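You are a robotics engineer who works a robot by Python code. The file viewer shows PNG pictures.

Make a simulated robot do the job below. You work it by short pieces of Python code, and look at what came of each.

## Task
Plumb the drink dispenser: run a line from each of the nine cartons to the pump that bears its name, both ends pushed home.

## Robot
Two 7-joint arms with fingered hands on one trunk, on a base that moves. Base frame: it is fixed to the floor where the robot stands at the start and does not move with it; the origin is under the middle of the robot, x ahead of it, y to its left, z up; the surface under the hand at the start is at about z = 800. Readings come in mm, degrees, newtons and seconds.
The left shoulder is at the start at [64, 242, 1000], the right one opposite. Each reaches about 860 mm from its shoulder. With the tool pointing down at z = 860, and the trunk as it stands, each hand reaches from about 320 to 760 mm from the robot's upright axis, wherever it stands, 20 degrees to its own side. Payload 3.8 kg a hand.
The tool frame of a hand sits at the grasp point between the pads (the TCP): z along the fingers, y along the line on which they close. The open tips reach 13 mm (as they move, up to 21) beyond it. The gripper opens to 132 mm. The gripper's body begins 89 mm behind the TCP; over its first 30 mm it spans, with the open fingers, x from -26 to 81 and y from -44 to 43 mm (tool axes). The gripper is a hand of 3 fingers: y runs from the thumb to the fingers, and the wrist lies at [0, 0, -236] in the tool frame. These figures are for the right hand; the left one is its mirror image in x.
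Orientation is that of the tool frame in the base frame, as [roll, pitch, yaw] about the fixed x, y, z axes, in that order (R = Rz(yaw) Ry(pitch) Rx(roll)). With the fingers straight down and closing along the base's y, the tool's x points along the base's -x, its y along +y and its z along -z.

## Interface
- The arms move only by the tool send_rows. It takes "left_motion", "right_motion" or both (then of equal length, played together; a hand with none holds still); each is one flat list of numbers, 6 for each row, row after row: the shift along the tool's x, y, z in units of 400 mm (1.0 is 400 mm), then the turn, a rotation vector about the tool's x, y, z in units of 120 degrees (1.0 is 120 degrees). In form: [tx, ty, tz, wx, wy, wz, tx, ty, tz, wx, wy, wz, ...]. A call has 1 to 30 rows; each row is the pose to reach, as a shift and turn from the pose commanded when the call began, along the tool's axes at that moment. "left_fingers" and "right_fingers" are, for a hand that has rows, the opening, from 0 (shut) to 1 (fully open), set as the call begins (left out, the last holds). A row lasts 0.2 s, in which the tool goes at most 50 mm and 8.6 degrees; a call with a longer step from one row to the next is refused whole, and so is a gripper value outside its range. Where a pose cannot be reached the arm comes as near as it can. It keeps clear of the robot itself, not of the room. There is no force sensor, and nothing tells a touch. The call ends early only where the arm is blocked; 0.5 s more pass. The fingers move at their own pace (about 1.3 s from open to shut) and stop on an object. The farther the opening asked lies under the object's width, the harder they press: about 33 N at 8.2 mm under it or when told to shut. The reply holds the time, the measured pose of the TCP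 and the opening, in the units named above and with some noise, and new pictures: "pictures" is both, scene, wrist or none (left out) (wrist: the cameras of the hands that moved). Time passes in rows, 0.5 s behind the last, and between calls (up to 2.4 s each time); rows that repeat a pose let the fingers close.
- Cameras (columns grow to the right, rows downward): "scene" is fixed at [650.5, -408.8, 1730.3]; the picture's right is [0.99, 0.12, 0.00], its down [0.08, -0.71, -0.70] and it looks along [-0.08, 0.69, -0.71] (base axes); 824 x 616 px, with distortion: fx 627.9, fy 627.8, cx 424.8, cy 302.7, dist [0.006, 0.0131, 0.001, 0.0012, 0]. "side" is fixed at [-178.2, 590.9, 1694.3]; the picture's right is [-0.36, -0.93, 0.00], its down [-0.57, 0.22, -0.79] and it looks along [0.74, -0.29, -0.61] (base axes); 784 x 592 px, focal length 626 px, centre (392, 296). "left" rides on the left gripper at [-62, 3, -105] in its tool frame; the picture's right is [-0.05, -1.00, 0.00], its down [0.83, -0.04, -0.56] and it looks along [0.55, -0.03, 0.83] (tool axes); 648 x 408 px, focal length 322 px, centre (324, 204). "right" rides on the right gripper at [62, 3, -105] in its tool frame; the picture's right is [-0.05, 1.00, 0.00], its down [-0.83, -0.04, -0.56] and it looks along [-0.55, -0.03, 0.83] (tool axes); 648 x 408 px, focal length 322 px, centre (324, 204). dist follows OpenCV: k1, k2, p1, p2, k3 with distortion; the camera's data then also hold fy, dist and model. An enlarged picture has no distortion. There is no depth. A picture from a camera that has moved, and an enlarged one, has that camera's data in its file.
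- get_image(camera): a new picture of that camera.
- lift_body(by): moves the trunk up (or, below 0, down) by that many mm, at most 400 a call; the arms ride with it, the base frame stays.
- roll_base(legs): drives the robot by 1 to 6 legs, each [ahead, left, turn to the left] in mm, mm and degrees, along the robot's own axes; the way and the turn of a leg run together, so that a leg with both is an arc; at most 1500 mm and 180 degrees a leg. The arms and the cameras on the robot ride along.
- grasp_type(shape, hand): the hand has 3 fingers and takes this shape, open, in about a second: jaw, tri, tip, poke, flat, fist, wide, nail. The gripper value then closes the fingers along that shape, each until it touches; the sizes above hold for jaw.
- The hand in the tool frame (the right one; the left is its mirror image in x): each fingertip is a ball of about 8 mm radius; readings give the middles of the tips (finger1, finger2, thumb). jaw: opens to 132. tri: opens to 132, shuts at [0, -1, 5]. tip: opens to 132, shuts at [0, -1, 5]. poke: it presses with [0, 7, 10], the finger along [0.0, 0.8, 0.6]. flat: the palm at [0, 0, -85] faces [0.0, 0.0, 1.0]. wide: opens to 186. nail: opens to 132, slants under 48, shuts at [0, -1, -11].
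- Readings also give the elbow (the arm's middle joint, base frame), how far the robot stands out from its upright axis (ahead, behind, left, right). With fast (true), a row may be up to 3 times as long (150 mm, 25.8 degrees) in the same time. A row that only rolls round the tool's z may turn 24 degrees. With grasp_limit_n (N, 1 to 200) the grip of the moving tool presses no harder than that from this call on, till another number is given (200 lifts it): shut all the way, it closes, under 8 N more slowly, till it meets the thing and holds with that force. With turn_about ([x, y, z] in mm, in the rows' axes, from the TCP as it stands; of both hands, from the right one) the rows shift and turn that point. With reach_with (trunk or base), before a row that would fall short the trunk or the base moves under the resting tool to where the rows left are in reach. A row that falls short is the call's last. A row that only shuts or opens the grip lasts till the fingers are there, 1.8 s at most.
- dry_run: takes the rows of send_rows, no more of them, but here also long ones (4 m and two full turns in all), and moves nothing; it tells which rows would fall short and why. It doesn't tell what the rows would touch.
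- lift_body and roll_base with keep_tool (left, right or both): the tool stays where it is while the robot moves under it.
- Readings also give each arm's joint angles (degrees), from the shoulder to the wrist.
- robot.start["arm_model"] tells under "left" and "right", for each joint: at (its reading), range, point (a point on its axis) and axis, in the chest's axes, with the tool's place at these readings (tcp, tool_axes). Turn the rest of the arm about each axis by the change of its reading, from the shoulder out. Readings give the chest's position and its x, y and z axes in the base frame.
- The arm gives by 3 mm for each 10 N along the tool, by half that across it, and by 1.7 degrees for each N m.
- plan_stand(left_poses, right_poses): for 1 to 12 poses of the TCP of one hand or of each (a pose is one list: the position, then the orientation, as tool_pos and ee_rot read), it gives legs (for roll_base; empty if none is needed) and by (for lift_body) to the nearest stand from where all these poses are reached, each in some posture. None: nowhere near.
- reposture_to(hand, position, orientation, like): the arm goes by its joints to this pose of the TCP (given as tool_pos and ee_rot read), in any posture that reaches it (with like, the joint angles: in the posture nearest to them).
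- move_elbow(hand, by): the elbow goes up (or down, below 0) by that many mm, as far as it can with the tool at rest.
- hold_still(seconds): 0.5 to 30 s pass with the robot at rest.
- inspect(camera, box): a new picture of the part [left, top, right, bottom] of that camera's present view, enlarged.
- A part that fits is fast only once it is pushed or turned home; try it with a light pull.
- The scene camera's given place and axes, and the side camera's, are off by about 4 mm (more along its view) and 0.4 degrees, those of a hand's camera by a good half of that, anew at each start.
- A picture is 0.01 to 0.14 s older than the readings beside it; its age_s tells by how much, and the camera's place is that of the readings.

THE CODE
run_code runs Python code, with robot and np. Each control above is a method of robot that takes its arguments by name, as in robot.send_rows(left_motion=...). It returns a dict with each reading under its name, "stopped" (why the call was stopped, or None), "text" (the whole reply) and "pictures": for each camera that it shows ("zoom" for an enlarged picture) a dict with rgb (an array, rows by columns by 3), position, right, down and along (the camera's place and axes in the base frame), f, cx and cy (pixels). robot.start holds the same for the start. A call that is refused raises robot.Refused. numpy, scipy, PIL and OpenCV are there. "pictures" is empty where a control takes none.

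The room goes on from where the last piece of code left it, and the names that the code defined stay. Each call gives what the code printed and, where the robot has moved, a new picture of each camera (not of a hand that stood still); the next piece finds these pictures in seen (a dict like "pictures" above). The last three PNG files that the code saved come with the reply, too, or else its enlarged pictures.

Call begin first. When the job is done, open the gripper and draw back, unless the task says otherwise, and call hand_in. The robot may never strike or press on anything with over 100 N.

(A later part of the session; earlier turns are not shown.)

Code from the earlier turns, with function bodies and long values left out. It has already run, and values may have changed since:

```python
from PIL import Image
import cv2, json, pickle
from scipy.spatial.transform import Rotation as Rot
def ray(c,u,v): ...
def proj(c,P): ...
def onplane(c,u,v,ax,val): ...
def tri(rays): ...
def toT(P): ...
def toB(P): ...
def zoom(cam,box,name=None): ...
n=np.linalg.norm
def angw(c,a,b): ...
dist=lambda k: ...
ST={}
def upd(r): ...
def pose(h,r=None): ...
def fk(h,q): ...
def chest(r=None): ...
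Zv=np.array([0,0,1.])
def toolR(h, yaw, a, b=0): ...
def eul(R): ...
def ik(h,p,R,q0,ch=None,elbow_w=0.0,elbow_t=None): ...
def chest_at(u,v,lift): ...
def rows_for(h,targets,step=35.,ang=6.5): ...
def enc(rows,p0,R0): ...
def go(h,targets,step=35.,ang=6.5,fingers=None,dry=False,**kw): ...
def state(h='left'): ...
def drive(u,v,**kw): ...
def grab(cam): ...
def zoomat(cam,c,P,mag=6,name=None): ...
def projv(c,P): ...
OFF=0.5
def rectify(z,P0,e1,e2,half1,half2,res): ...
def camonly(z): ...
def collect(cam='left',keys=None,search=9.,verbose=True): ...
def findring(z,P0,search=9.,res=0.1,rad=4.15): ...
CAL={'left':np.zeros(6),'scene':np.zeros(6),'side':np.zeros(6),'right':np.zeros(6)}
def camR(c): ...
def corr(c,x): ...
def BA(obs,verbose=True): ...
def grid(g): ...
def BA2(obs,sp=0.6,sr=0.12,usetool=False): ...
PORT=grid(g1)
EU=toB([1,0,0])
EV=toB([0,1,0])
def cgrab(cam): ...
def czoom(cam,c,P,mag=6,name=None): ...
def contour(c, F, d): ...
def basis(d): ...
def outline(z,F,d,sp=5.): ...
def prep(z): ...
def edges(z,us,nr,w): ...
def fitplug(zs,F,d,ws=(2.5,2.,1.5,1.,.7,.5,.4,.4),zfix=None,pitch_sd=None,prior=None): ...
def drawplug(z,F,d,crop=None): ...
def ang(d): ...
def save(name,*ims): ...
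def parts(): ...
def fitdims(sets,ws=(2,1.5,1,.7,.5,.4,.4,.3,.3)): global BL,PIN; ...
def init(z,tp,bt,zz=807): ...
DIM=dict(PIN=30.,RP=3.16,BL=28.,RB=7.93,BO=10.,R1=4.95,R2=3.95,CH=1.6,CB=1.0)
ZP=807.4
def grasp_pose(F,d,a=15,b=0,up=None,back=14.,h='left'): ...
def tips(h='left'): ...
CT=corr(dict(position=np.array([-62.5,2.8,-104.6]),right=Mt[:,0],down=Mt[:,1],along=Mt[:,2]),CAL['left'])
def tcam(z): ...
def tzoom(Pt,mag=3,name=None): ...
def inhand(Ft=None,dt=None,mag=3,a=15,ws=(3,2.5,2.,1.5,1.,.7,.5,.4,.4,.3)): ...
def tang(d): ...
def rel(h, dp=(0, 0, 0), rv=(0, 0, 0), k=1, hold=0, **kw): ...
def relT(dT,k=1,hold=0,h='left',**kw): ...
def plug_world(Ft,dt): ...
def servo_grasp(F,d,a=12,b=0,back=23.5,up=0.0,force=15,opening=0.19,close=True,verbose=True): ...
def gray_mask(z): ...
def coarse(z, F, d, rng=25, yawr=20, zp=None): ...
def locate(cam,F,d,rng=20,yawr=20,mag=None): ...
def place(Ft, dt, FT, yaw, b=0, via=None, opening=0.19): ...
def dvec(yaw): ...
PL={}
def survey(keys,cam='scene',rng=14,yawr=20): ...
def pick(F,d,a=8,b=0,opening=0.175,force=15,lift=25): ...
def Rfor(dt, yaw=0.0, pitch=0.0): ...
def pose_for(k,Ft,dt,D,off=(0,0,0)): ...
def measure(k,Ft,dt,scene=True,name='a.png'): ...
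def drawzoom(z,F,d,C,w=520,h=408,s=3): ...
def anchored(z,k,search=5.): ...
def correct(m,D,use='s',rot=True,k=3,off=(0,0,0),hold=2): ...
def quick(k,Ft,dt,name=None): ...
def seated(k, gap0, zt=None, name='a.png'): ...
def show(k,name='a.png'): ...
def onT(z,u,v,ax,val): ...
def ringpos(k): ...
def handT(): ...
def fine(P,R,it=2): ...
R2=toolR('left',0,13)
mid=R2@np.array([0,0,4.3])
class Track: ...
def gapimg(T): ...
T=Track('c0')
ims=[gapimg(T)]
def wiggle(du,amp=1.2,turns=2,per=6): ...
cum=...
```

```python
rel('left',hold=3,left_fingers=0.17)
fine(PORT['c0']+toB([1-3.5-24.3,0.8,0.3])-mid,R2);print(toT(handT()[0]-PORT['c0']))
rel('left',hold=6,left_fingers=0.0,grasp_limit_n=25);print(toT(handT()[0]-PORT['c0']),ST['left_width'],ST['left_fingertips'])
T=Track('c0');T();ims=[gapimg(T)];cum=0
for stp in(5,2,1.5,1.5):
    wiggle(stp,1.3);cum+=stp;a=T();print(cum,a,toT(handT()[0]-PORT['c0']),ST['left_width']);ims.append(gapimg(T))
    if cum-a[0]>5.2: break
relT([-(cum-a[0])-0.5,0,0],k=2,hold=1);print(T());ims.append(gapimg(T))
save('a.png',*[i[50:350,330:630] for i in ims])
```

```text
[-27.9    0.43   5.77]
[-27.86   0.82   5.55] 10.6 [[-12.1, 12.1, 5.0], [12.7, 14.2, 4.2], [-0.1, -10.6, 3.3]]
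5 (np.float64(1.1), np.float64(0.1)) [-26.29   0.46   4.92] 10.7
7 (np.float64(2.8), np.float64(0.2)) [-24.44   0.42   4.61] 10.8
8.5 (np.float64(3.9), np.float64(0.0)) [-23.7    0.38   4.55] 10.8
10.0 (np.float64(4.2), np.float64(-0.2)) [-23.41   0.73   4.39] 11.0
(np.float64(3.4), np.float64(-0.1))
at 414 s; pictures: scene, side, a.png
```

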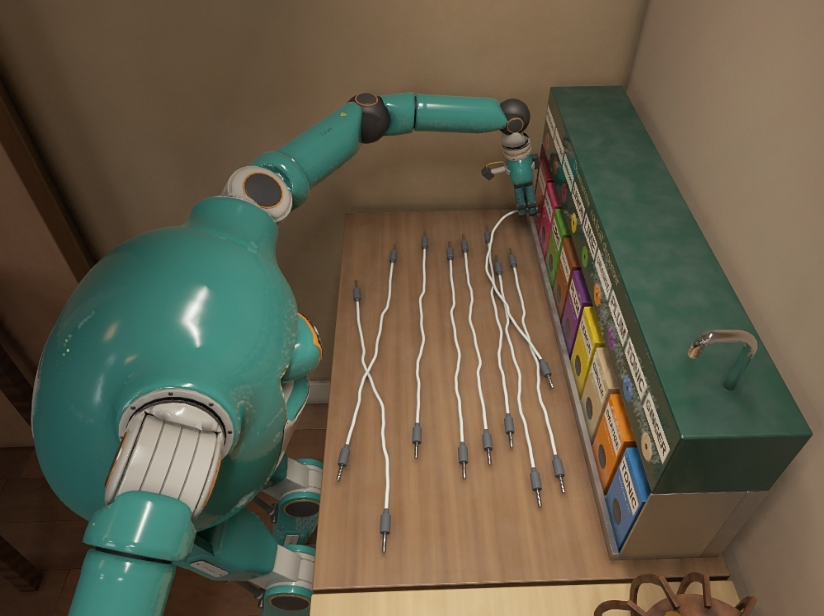

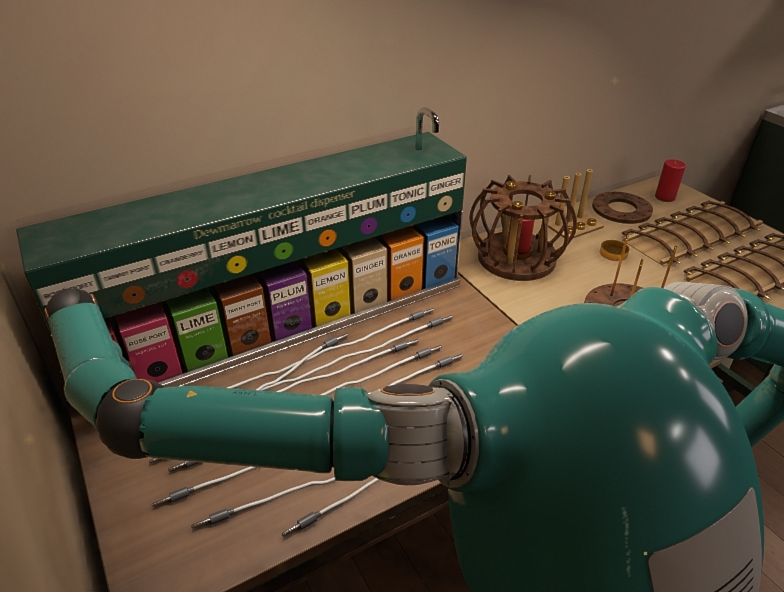

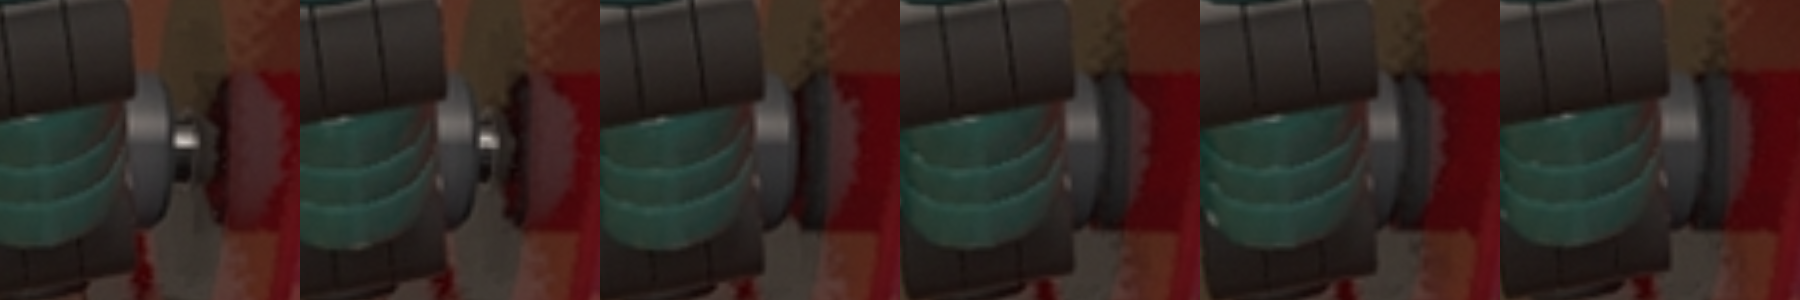

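```python
rel('left',hold=3,left_fingers=0.2)
relT([-12,0,35],k=3);relT([-50,-10,60],k=3);state()
def gapfit(k,name=None,cam='scene'):
    s=cgrab(cam);z=czoom(cam,s,PORT[k]-EU*15,6);mmpx=((PORT[k]-z['position'])@z['along'])/z['f']
    pin=DIM['PIN'];DIM['PIN']=2.0
    try:
        best=None
        for g0 in(0.,2.5,5.,8.):
            x=np.array([-g0,0,0.]);e2=np.cross(z['along'],EU);e2/=n(e2)
            for wmm in(2.,1.5,1.,.7,.5,.5):
                F=PORT[k]+x[0]*EU+x[1]*e2;d=EU+e2*x[2]/30;d/=n(d)
                Ls,us,nr,tag=outline(z,F,d,sp=1.5);m=tag>0;Ls,us,nr=Ls[m],us[m],nr[m];off,wt=edges(z,us,nr,max(2.,wmm/mmpx))
                J0=projv(z,F+EU)-projv(z,F);J1=projv(z,F+e2)-projv(z,F);J=np.stack([nr@J0,nr@J1,(nr@J1)*Ls[:,0]/30],1);dx=np.zeros(3)
                for it in range(4):
                    rr=(off-J@dx)*mmpx;w=np.sqrt(wt/(1+(rr/max(0.3*wmm,0.2))**2));dx=np.linalg.lstsq(np.vstack([J*w[:,None]*mmpx,np.eye(3)*0.3]),np.r_[off*mmpx*w,0,0,0],rcond=None)[0]
                x+=dx
            ax=np.abs(nr@J0/n(J0))>0.6;sc=(wt*(np.abs(off*mmpx)<0.35))[ax].mean()
            if best is None or sc>best[0]: best=(sc,x.copy(),F,d)
        sc,x,F,d=best;im=drawzoom(z,F,d,PORT[k]-EU*15,w=560,h=408,s=3.5)
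    finally: DIM['PIN']=pin
    a=np.linspace(0,2*np.pi,36,endpoint=False)[:,None];uv=(projv(z,PORT[k]+x[0]*EU+19*(EV*np.cos(a)+Zv*np.sin(a)))-projv(z,PORT[k]-EU*15))*3.5+[280,204]
    for u,v in uv-OFF: cv2.circle(im,(int(round(u)),int(round(v))),1,(0,255,255),-1)
    cv2.putText(im,'%s %.1f'%(k,x[0]),(5,22),0,0.7,(255,255,0),2)
    print(k,'front vs mapped face %.2f side %.2f tilt %.1f q %.2f'%(x[0],x[1],np.degrees(x[2]/30),sc))
    if name: save(name,im)
    return x[0],im,z
g_,im,z=gapfit('c0');
raw=cv2.warpAffine(np.clip(255*(z['rgb']/255.)**0.75,0,255).astype(np.uint8),np.float32([[5,0,400-5*412],[0,5,300-5*306]]),(800,600),flags=cv2.INTER_CUBIC)
save('a.png',im,raw)
c=cgrab('left');czoom('left',c,PORT['c0']-10*EU,6,'b.png');
```

```text
left T [790.04 650.33 953.8 ] rot [-179.6, -13.3, 8.5] w 26.8 q [81.9, 97.3, -56.5, 80.1, 98.9, -78.5, -84.6] elbowT [ 438.  647. 1169.] t 419.3
c0 front vs mapped face 1.77 side -0.11 tilt -0.4 q 0.95
at 420 s; pictures: scene, left, side, a.png, b.png
```

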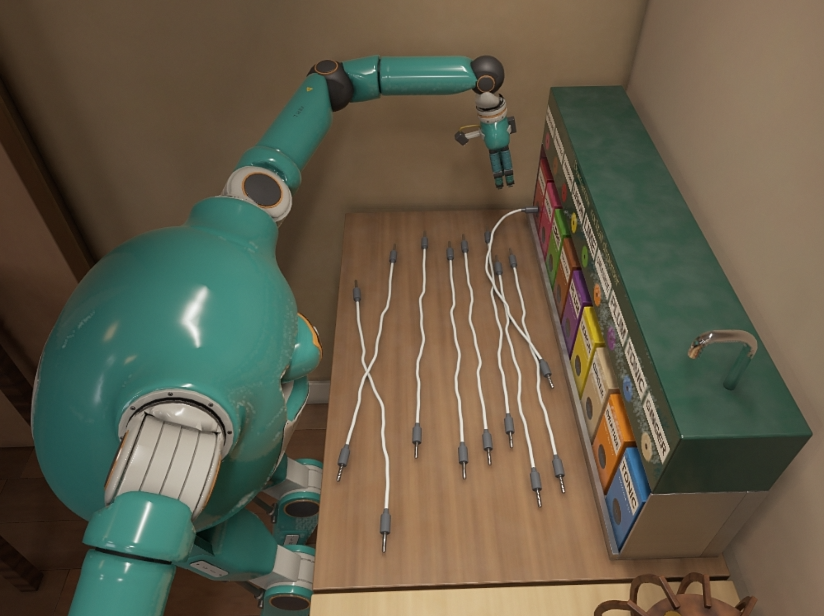

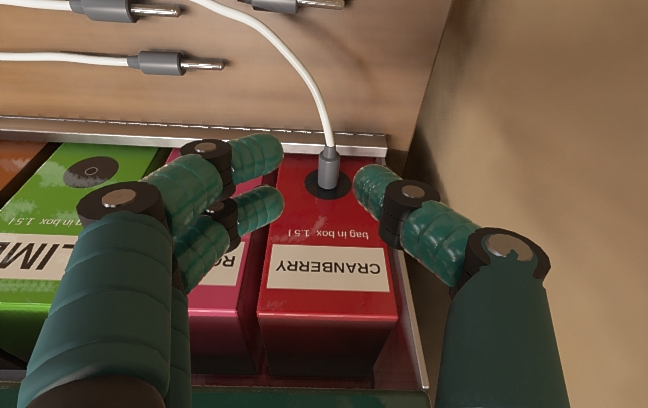

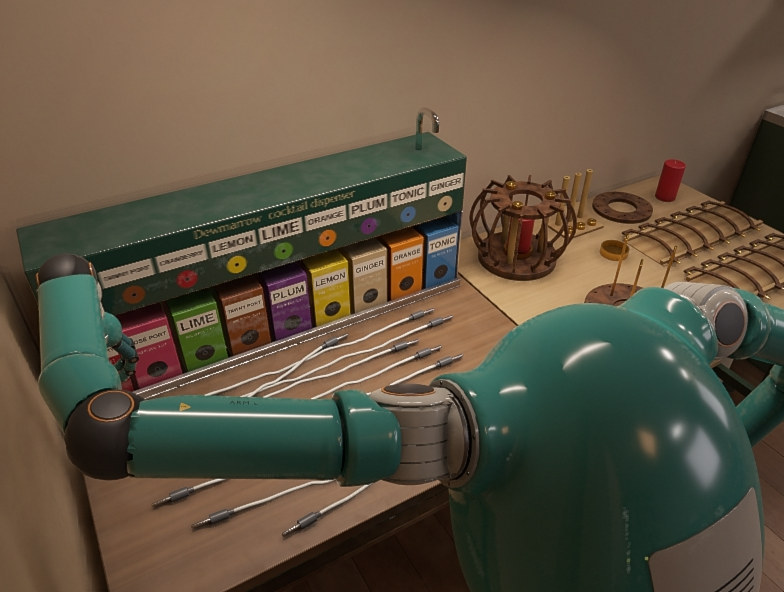

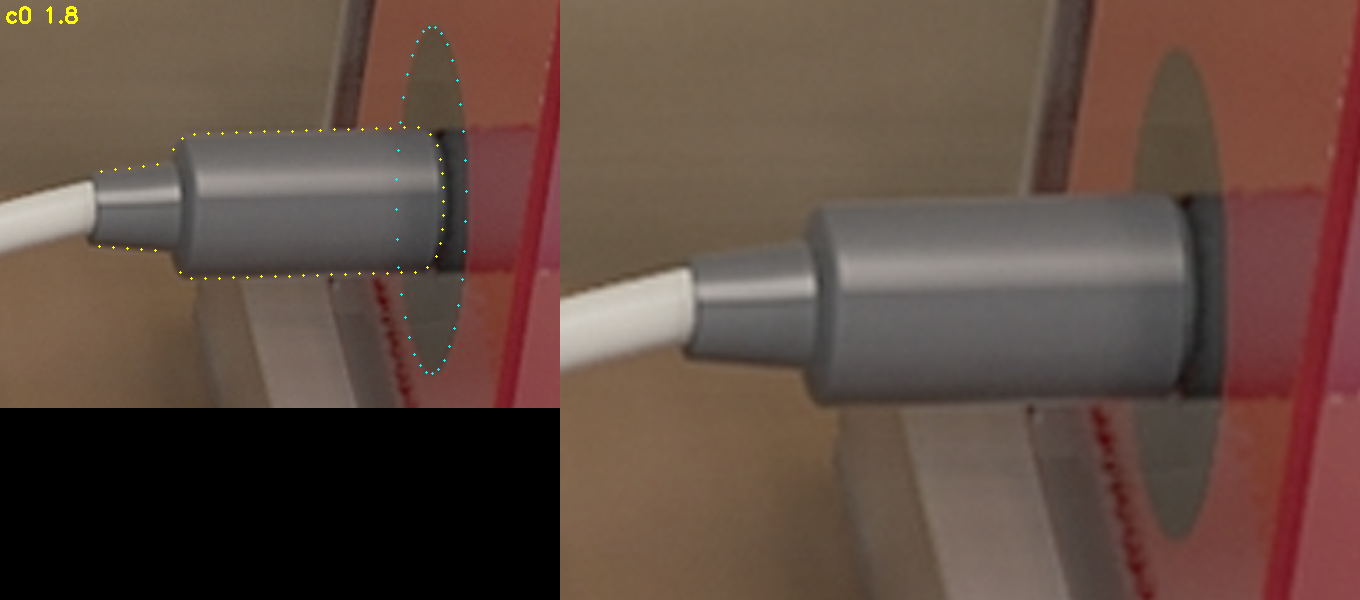

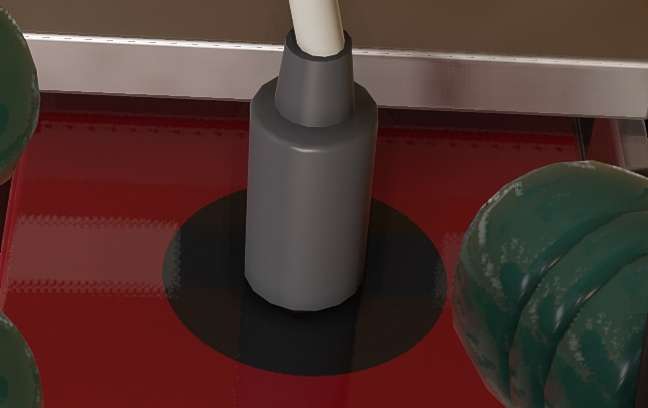

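```python
go('left',[(toB([700,560,1050]),toolR('left',0,13)),(toB([720,330,1000]),toolR('left',-50,10))]);state()
S1=cgrab('scene')
def setplug(k,tip_uv,boot_uv,c=None):
    PL[k]=init(c or S1,tip_uv,boot_uv,ZP)
setplug('1R',(555,387),(543,359))
survey(['1R','2R','3R','4R'])
def topview(name='b.png',u=(420,890),v=(-170,740),res=0.7,zp=803):
    s=cgrab('scene');uu=np.arange(u[1],u[0],-res);vv=np.arange(v[1],v[0],-res);U,V=np.meshgrid(uu,vv,indexing='ij');P=U[...,None]*EU+V[...,None]*EV+zp*Zv
    out=np.zeros(P.shape,np.uint8)
    for box in([330,195,560,367],[305,350,625,590]):
        z=corr(zoom('scene',box),CAL['scene']);uv=(projv(z,P)-OFF).astype(np.float32);H,W=z['rgb'].shape[:2]
        m=(uv[...,0]>0)&(uv[...,0]<W-1)&(uv[...,1]>0)&(uv[...,1]<H-1)&(out.sum(2)==0);im=cv2.remap(z['rgb'],uv[...,0],uv[...,1],cv2.INTER_LINEAR);out[m]=im[m]
    out=np.clip(255*(out/255.)**0.8,0,255).astype(np.uint8)
    for x in range(-100,740,100):
        i=int((v[1]-x)/res);cv2.line(out,(i,out.shape[0]-10),(i,out.shape[0]),(255,255,0),1);cv2.putText(out,str(x),(i+2,out.shape[0]-4),0,0.45,(255,255,0),1)
    for x in range(500,890,100):
        j=int((u[1]-x)/res);cv2.line(out,(0,j),(10,j),(255,255,0),1);cv2.putText(out,str(x),(12,j+4),0,0.45,(255,255,0),1)
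        for y in range(-100,740,100): cv2.circle(out,(int((v[1]-y)/res),j),1,(255,255,0),-1)
    save(name,out)
topview()
```

```text
left T [ 720.73  328.66 1001.4 ] rot [179.9, -10.1, -41.1] w 26.8 q [97.9, 79.7, -50.9, 114.8, 102.3, -93.1, -79.5] elbowT [ 529.  597. 1161.] t 425.1
1R [832.2 214.7] [-81.7  -0.1] [[0.97, 0.81, 1.0]]
2R [816.6   8.2] [-89.4   0.1] [[0.96, 0.86, 0.82]]
3R [775.5 -14.3] [-90.1   0.3] [[0.97, 0.84, 0.94]]
4R [746.   93.1] [-91.9  -0.1] [[0.97, 0.84, 0.93]]
at 428 s; pictures: scene, left, side, a.png, b.png
```

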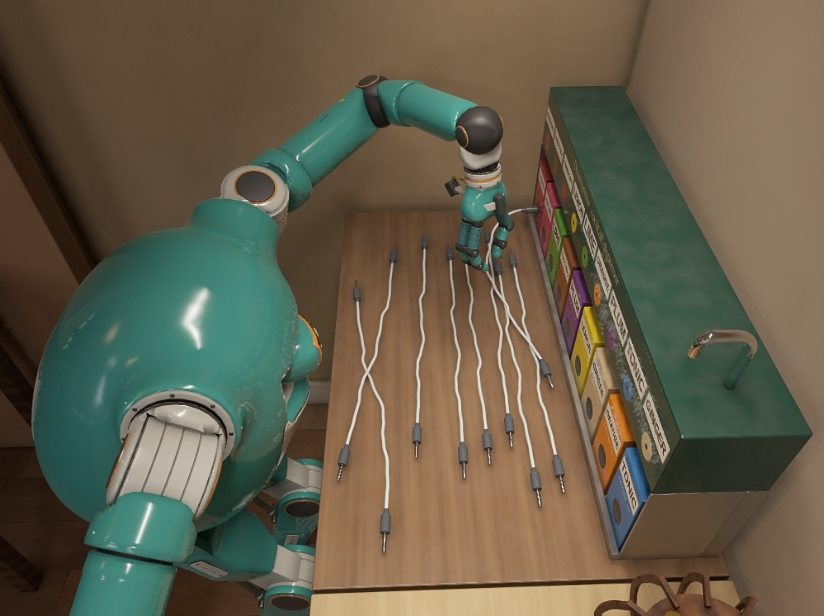

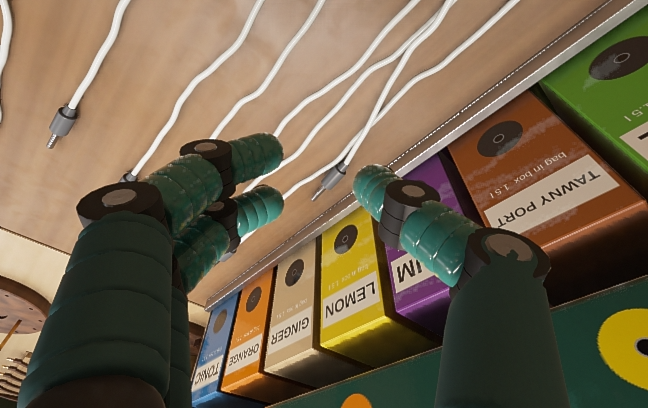

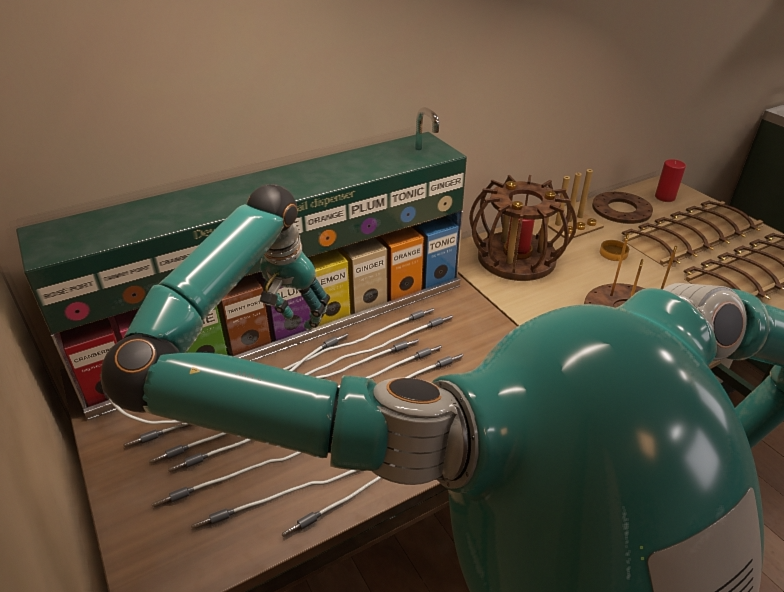

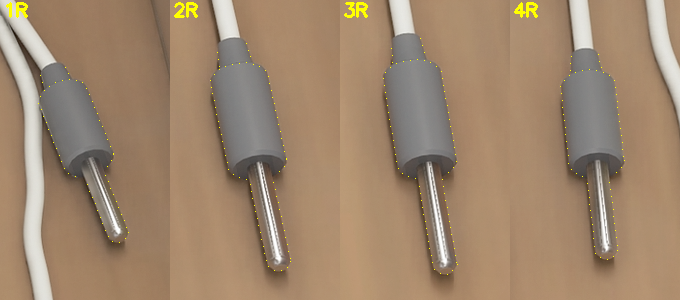

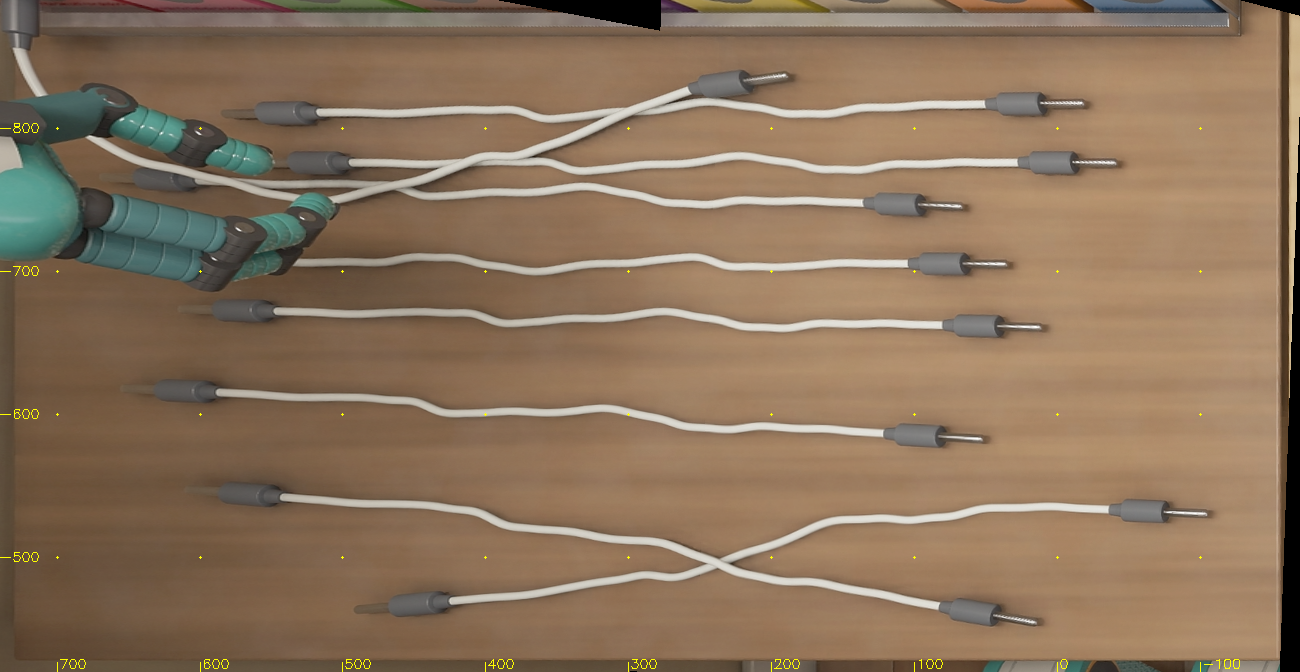

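```python
def grasp_pose(F,d,a=15,b=0,up=None,back=14.,h='left'):
    yaw=ang(d)[0]+(180 if REV else 0);R=toolR(h,yaw,a,b);dh=np.array([d[0],d[1],0]);dh/=n(dh)
    tp=np.array([[-12,19,5],[12,19,5],[0,-19,4]],float)@R.T;mid=np.array([0,0,4.5])@R.T
    low=tp[:,2].min()-mid[2]
    C=F-back*dh;C[2]=ZP+(0.2 if up is None else up)-low
    return C-mid,R
REV=True
F,d=PL['1R'];pg,Rg=grasp_pose(F,d,0,-12,back=14)
go('left',[(toB([740,300,960]),toolR('left',30,5)),(pg+toB([-25,0,70]),Rg)],fingers=0.175);state()
out=servo_grasp(F,d,a=0,b=-12,back=14,up=2.4,opening=0.175,close=False);state();print(tips())
if out:
    Ft,dt,z1=out;save('a.png',drawplug(z1,Ft,dt))
```

```text
left T [804.37 227.37 885.1 ] rot [167.8, 0.1, 106.5] w 23.5 q [100.2, 52.9, -67.6, 100.3, 77.1, -89.1, 76.9] elbowT [ 620.  488. 1108.] t 435.7
hover [831.99 212.22 806.36] [-81.68  -1.79] [[0.71, 0.82, 0.89]]
low [833.68 212.83 806.78] [-81.34  -2.67] [[0.61, 0.82, 0.88]] last step [ 0.92 -0.04 -2.5 ]
at [-14.01  -1.29  11.56] [177.35  -0.18] [[0.6, 0.84, 0.94]] grip pt [-0.02 -1.25 10.91]
left T [829.4  225.72 818.8 ] rot [168.3, 0.0, 106.7] w 23.6 q [95.0, 48.2, -70.1, 91.9, 71.5, -83.2, 72.8] elbowT [ 627.  473. 1067.] t 438.9
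[[851.51 216.05 818.35]
 [846.29 240.15 817.48]
 [810.25 222.58 810.9 ]]
at 439 s; pictures: scene, left, side, a.png
```

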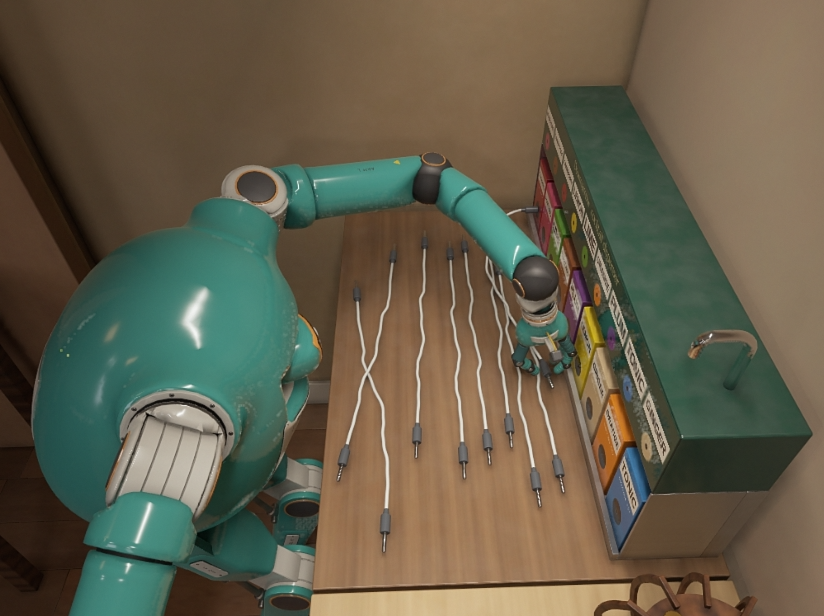

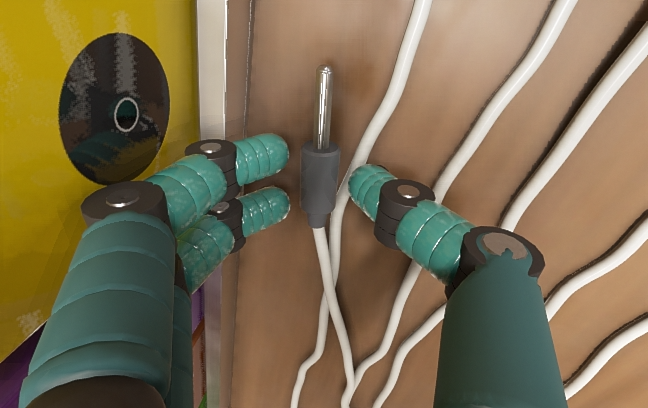

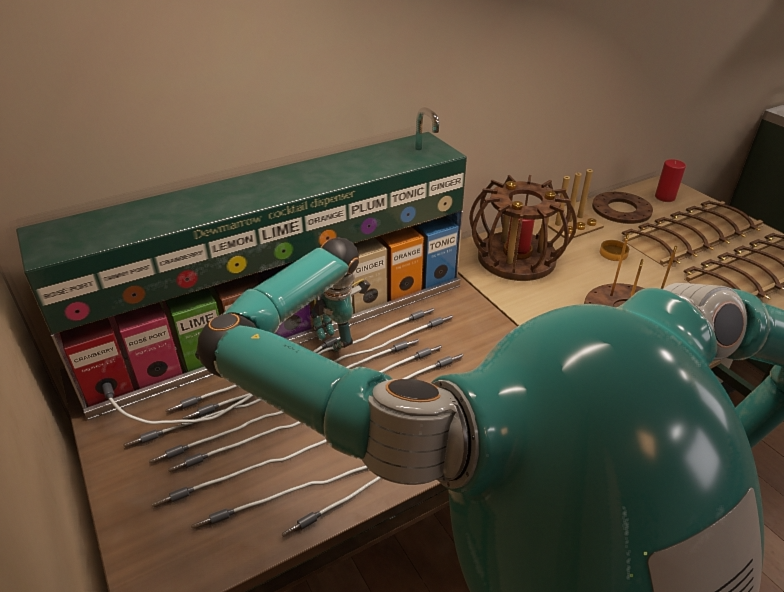

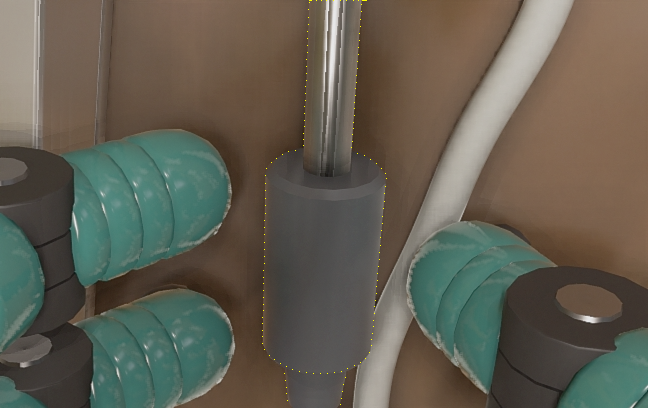

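```python
rel('left',hold=7,left_fingers=0.0,grasp_limit_n=9)
Ft,dt,q,z=inhand(Ft,dt);print('closed',Ft,tang(dt),q,Ft-14*dt,ST['left_width']);i1=drawplug(z,Ft,dt)
relT([-3,0,8],k=3,hold=3);Ft,dt,q,z=inhand(Ft,dt);print('lift',Ft,tang(dt),q,Ft-14*dt,ST['left_width'])
relT([-5,0,12],k=3,hold=3);Ft,dt,q,z=inhand(Ft,dt);print('lift',Ft,tang(dt),q,Ft-14*dt,ST['left_width'])
save('a.png',i1,drawplug(z,Ft,dt))
```

```text
closed [-11.38   0.1    5.91] [103.43  -4.17] [[0.35, 0.2, 0.0]] [-8.14  1.12 -7.67] 6.4
lift [-3.72  1.18 27.41] [103.73  -3.22] [[0.51, 0.22, 0.41]] [-0.4   1.97 13.83] 6.3
lift [-4.66  1.19 24.41] [102.75  -2.96] [[0.38, 0.26, 0.17]] [-1.57  1.91 10.77] 6.3
at 447 s; pictures: scene, left, side, a.png
```

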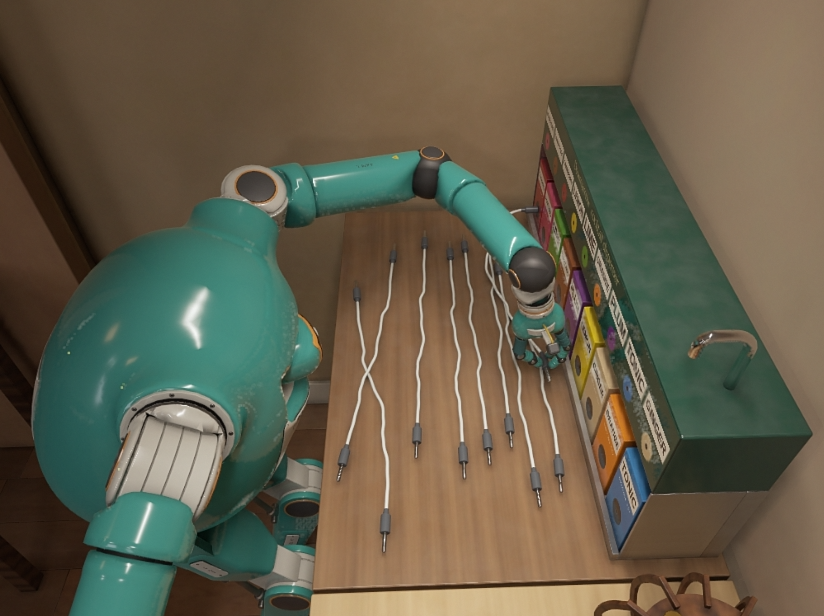

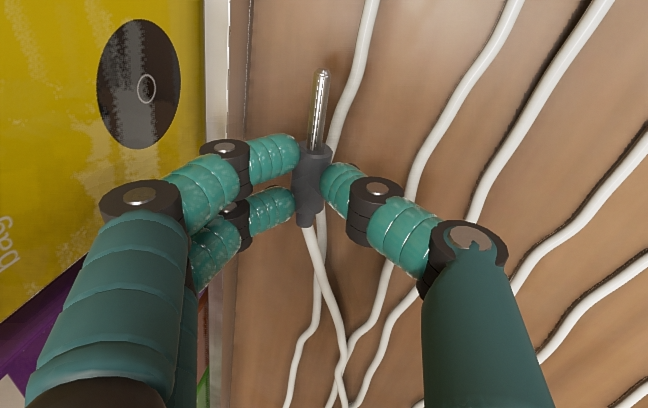

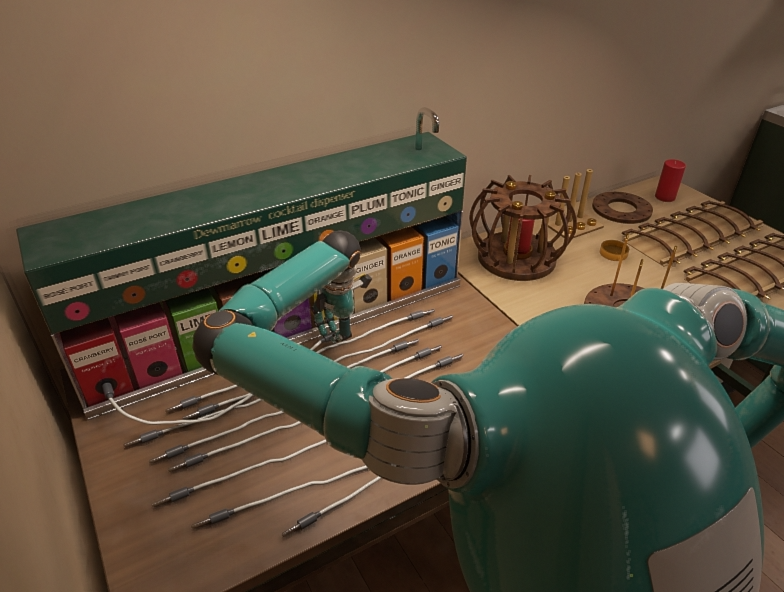

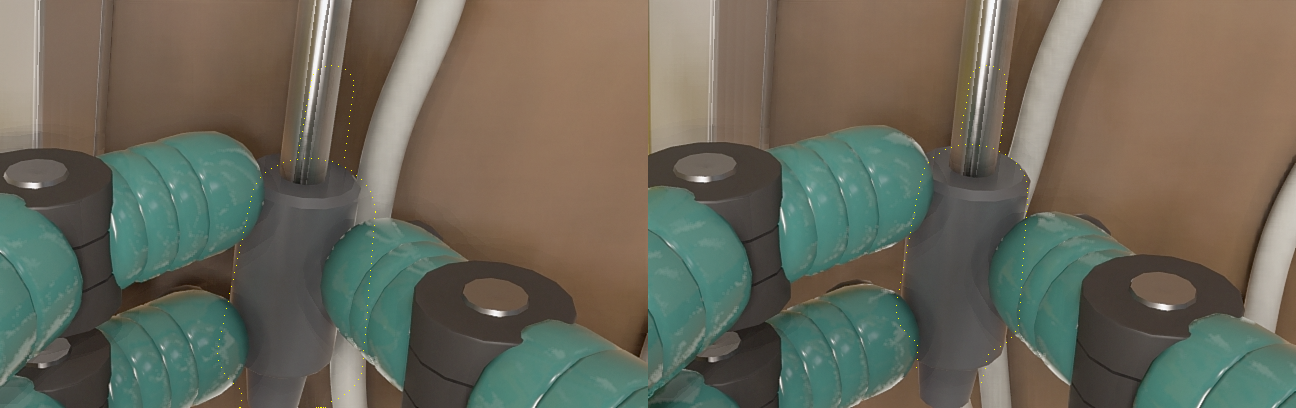

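```python
p,R=pose('left');print(toT(p))
r=go('left',[(toB([780,235,842]),toolR('left',92,0,-6)),(toB([700,250,842]),toolR('left',85,0,0)),(toB([628,275,835]),toolR('left',82,0,0))],step=14,ang=4);state()
z=tzoom(np.array([-12,0,11.]),2.2);save('a.png',z['rgb'])
if ST['left_width']>4:
    go('left',[(toB([628,275,820]),toolR('left',82,0,0))],step=5);rel('left',hold=3,left_fingers=0.19);relT([0,0,50],k=3)
REV=False
go('left',[(toB([640,380,1060]),toolR('left',45,8)),(toB([560,420,1120]),toolR('left',30,15))]);topview()
```

```text
[821.17 225.44 837.9 ]
left T [627.89 276.31 834.3 ] rot [179.7, -0.2, 90.8] w 0.0 q [88.4, 67.5, -67.2, 131.6, 83.0, -87.2, 76.0] elbowT [ 564.  566. 1090.] t 452.3
at 457 s; pictures: scene, left, side, a.png, b.png
```

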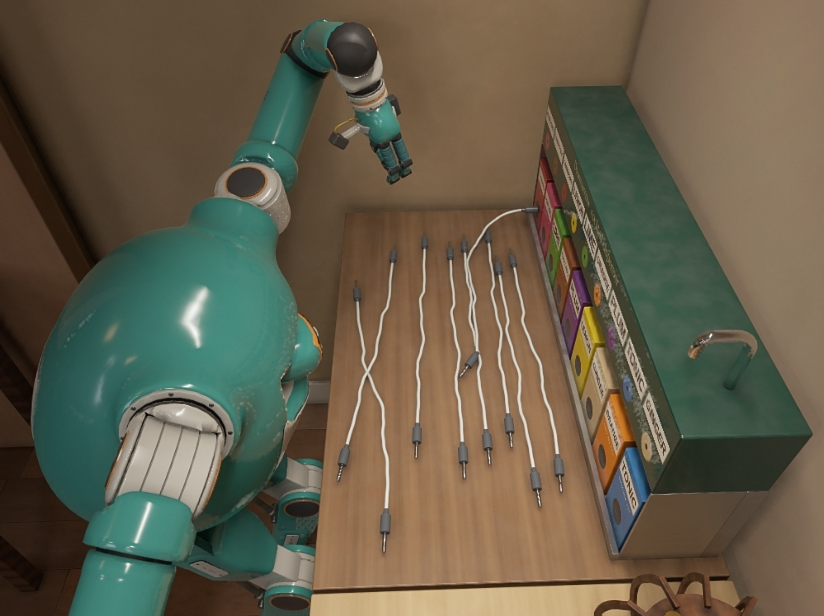

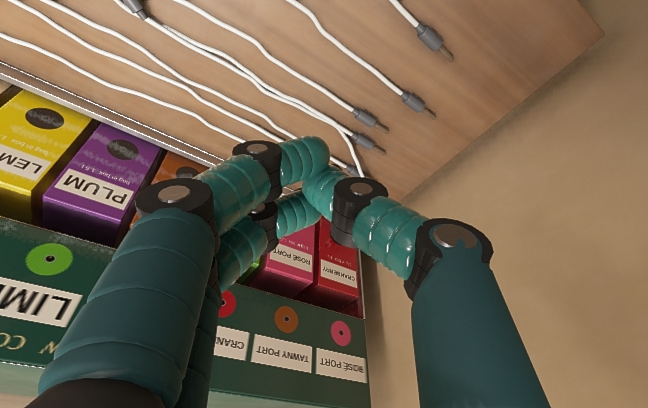

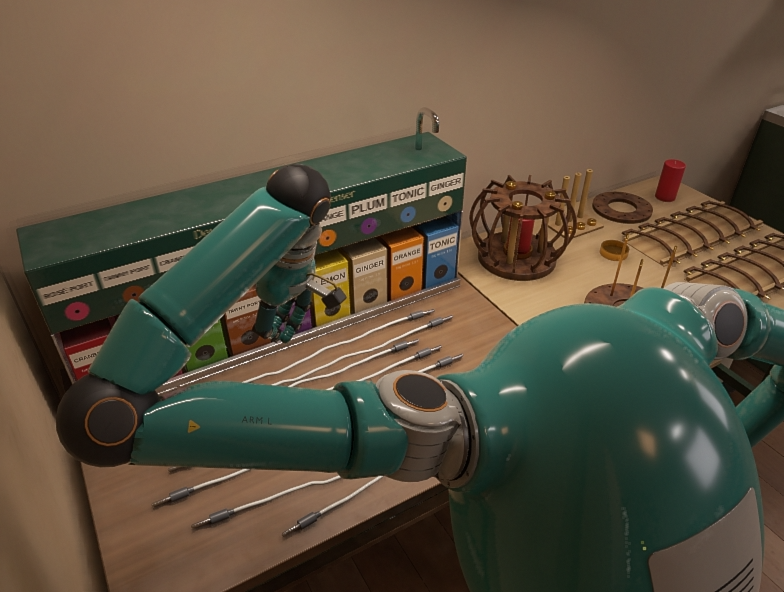

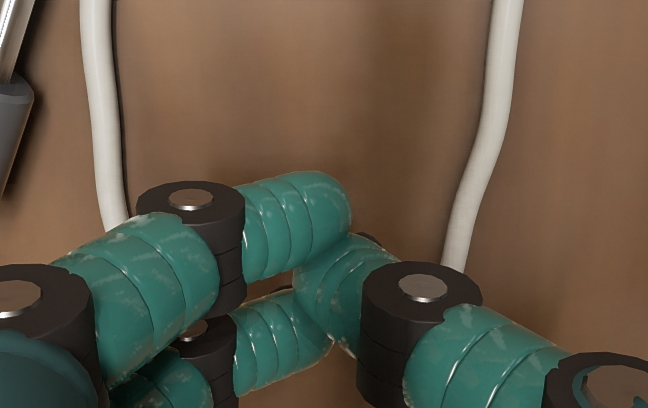

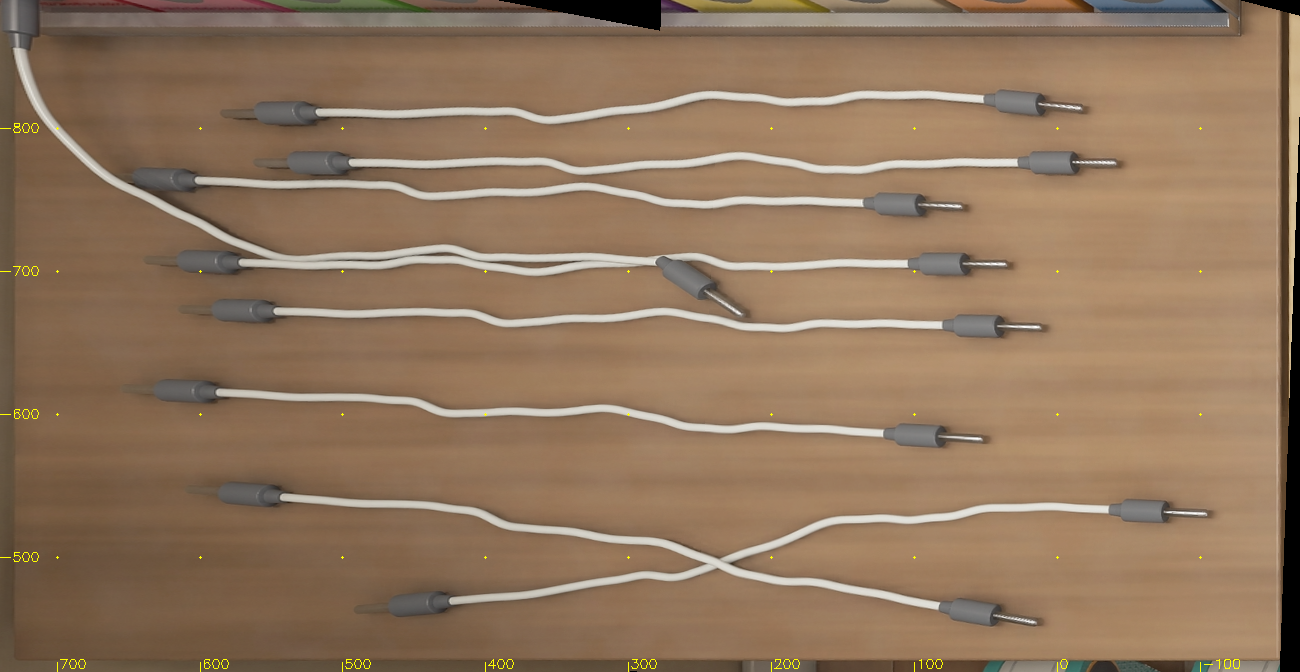

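```python
go('left',[(toB([680,330,1000]),toolR('left',-30,10))],fingers=0.175)
drive(255,-80);state()
def approach(key,a=8,b=0,h=70):
    F,d=PL[key];pg,Rg=grasp_pose(F,d,a,b,back=14)
    return go('left',[(pg+toB([-10,0,h]),Rg)],fingers=0.175)
survey(['2R']);approach('2R');state()
out=pick(*PL['2R'],lift=4)
if out:
    Ft,dt=out;place(Ft,dt,[812,-88],-90,opening=0.175);state()
    go('left',[(toB([700,50,1000]),toolR('left',-40,10))])
    drive(255,110);go('left',[(toB([600,400,1100]),toolR('left',30,15))]);topview()
```

```text
STOPPED: stopped in leg 1: the robot was blocked (the scanner: something stands in the base's way); the commanded pose is now the measured one
base T [254.77 108.85] 8.8 stands out [465.0, 280.0, 563.0, 598.0]
left T [ 681.08  331.3  1000.5 ] rot [179.9, -9.8, -21.2] w 23.0 q [95.9, 82.8, -47.9, 124.9, 101.6, -93.7, -52.8] elbowT [ 514.  607. 1165.] t 462.8
2R [815.9   9.4] [-95.3   0.1] [[0.98, 0.82, 0.75]]
left T [806.11  24.24 884.6 ] rot [-180.0, -7.7, -86.8] w 23.1 q [107.3, 20.7, -64.3, 62.9, 85.1, -89.4, -121.7] elbowT [ 648.  307. 1093.] t 466.1
hover [817.26   5.71 802.95] [-95.38   0.93] [[0.86, 0.85, 0.17]]
low [817.53  10.21 808.5 ] [-95.33  -0.8 ] [[0.95, 0.57, 0.64]] last step [0.85 5.37 0.02]
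at [11.74 -0.16 10.08] [ 8.57 -0.38] [[0.93, 0.61, 0.25]] grip pt [-2.4  -0.07  7.95]
closed [12.78 -0.67  9.45] [ 8.85 -0.36] [[0.93, 0.47, 0.87]] grip pt [-1.35 -0.58  7.25] 11.0 [[-12.4, 13.1, 5.3], [12.0, 12.8, 4.9], [-0.2, -13.1, 2.9]]
lifted [12.85 -0.75  9.78] [ 9.02 -0.37] [[0.92, 0.41, 0.78]] G [-0.98 -0.66  7.58] 10.9
left T [810.73 -73.95 852.9 ] rot [179.8, -9.0, -81.5] w 24.0 q [112.3, -1.6, -63.0, 30.0, 81.6, -83.5, -126.9] elbowT [ 614.  185. 1091.] t 480.4
base T [257.27 110.7 ] 9.0 stands out [490.0, 280.0, 319.0, 597.0]
at 487 s; pictures: scene, left, side, a.png, b.png
```

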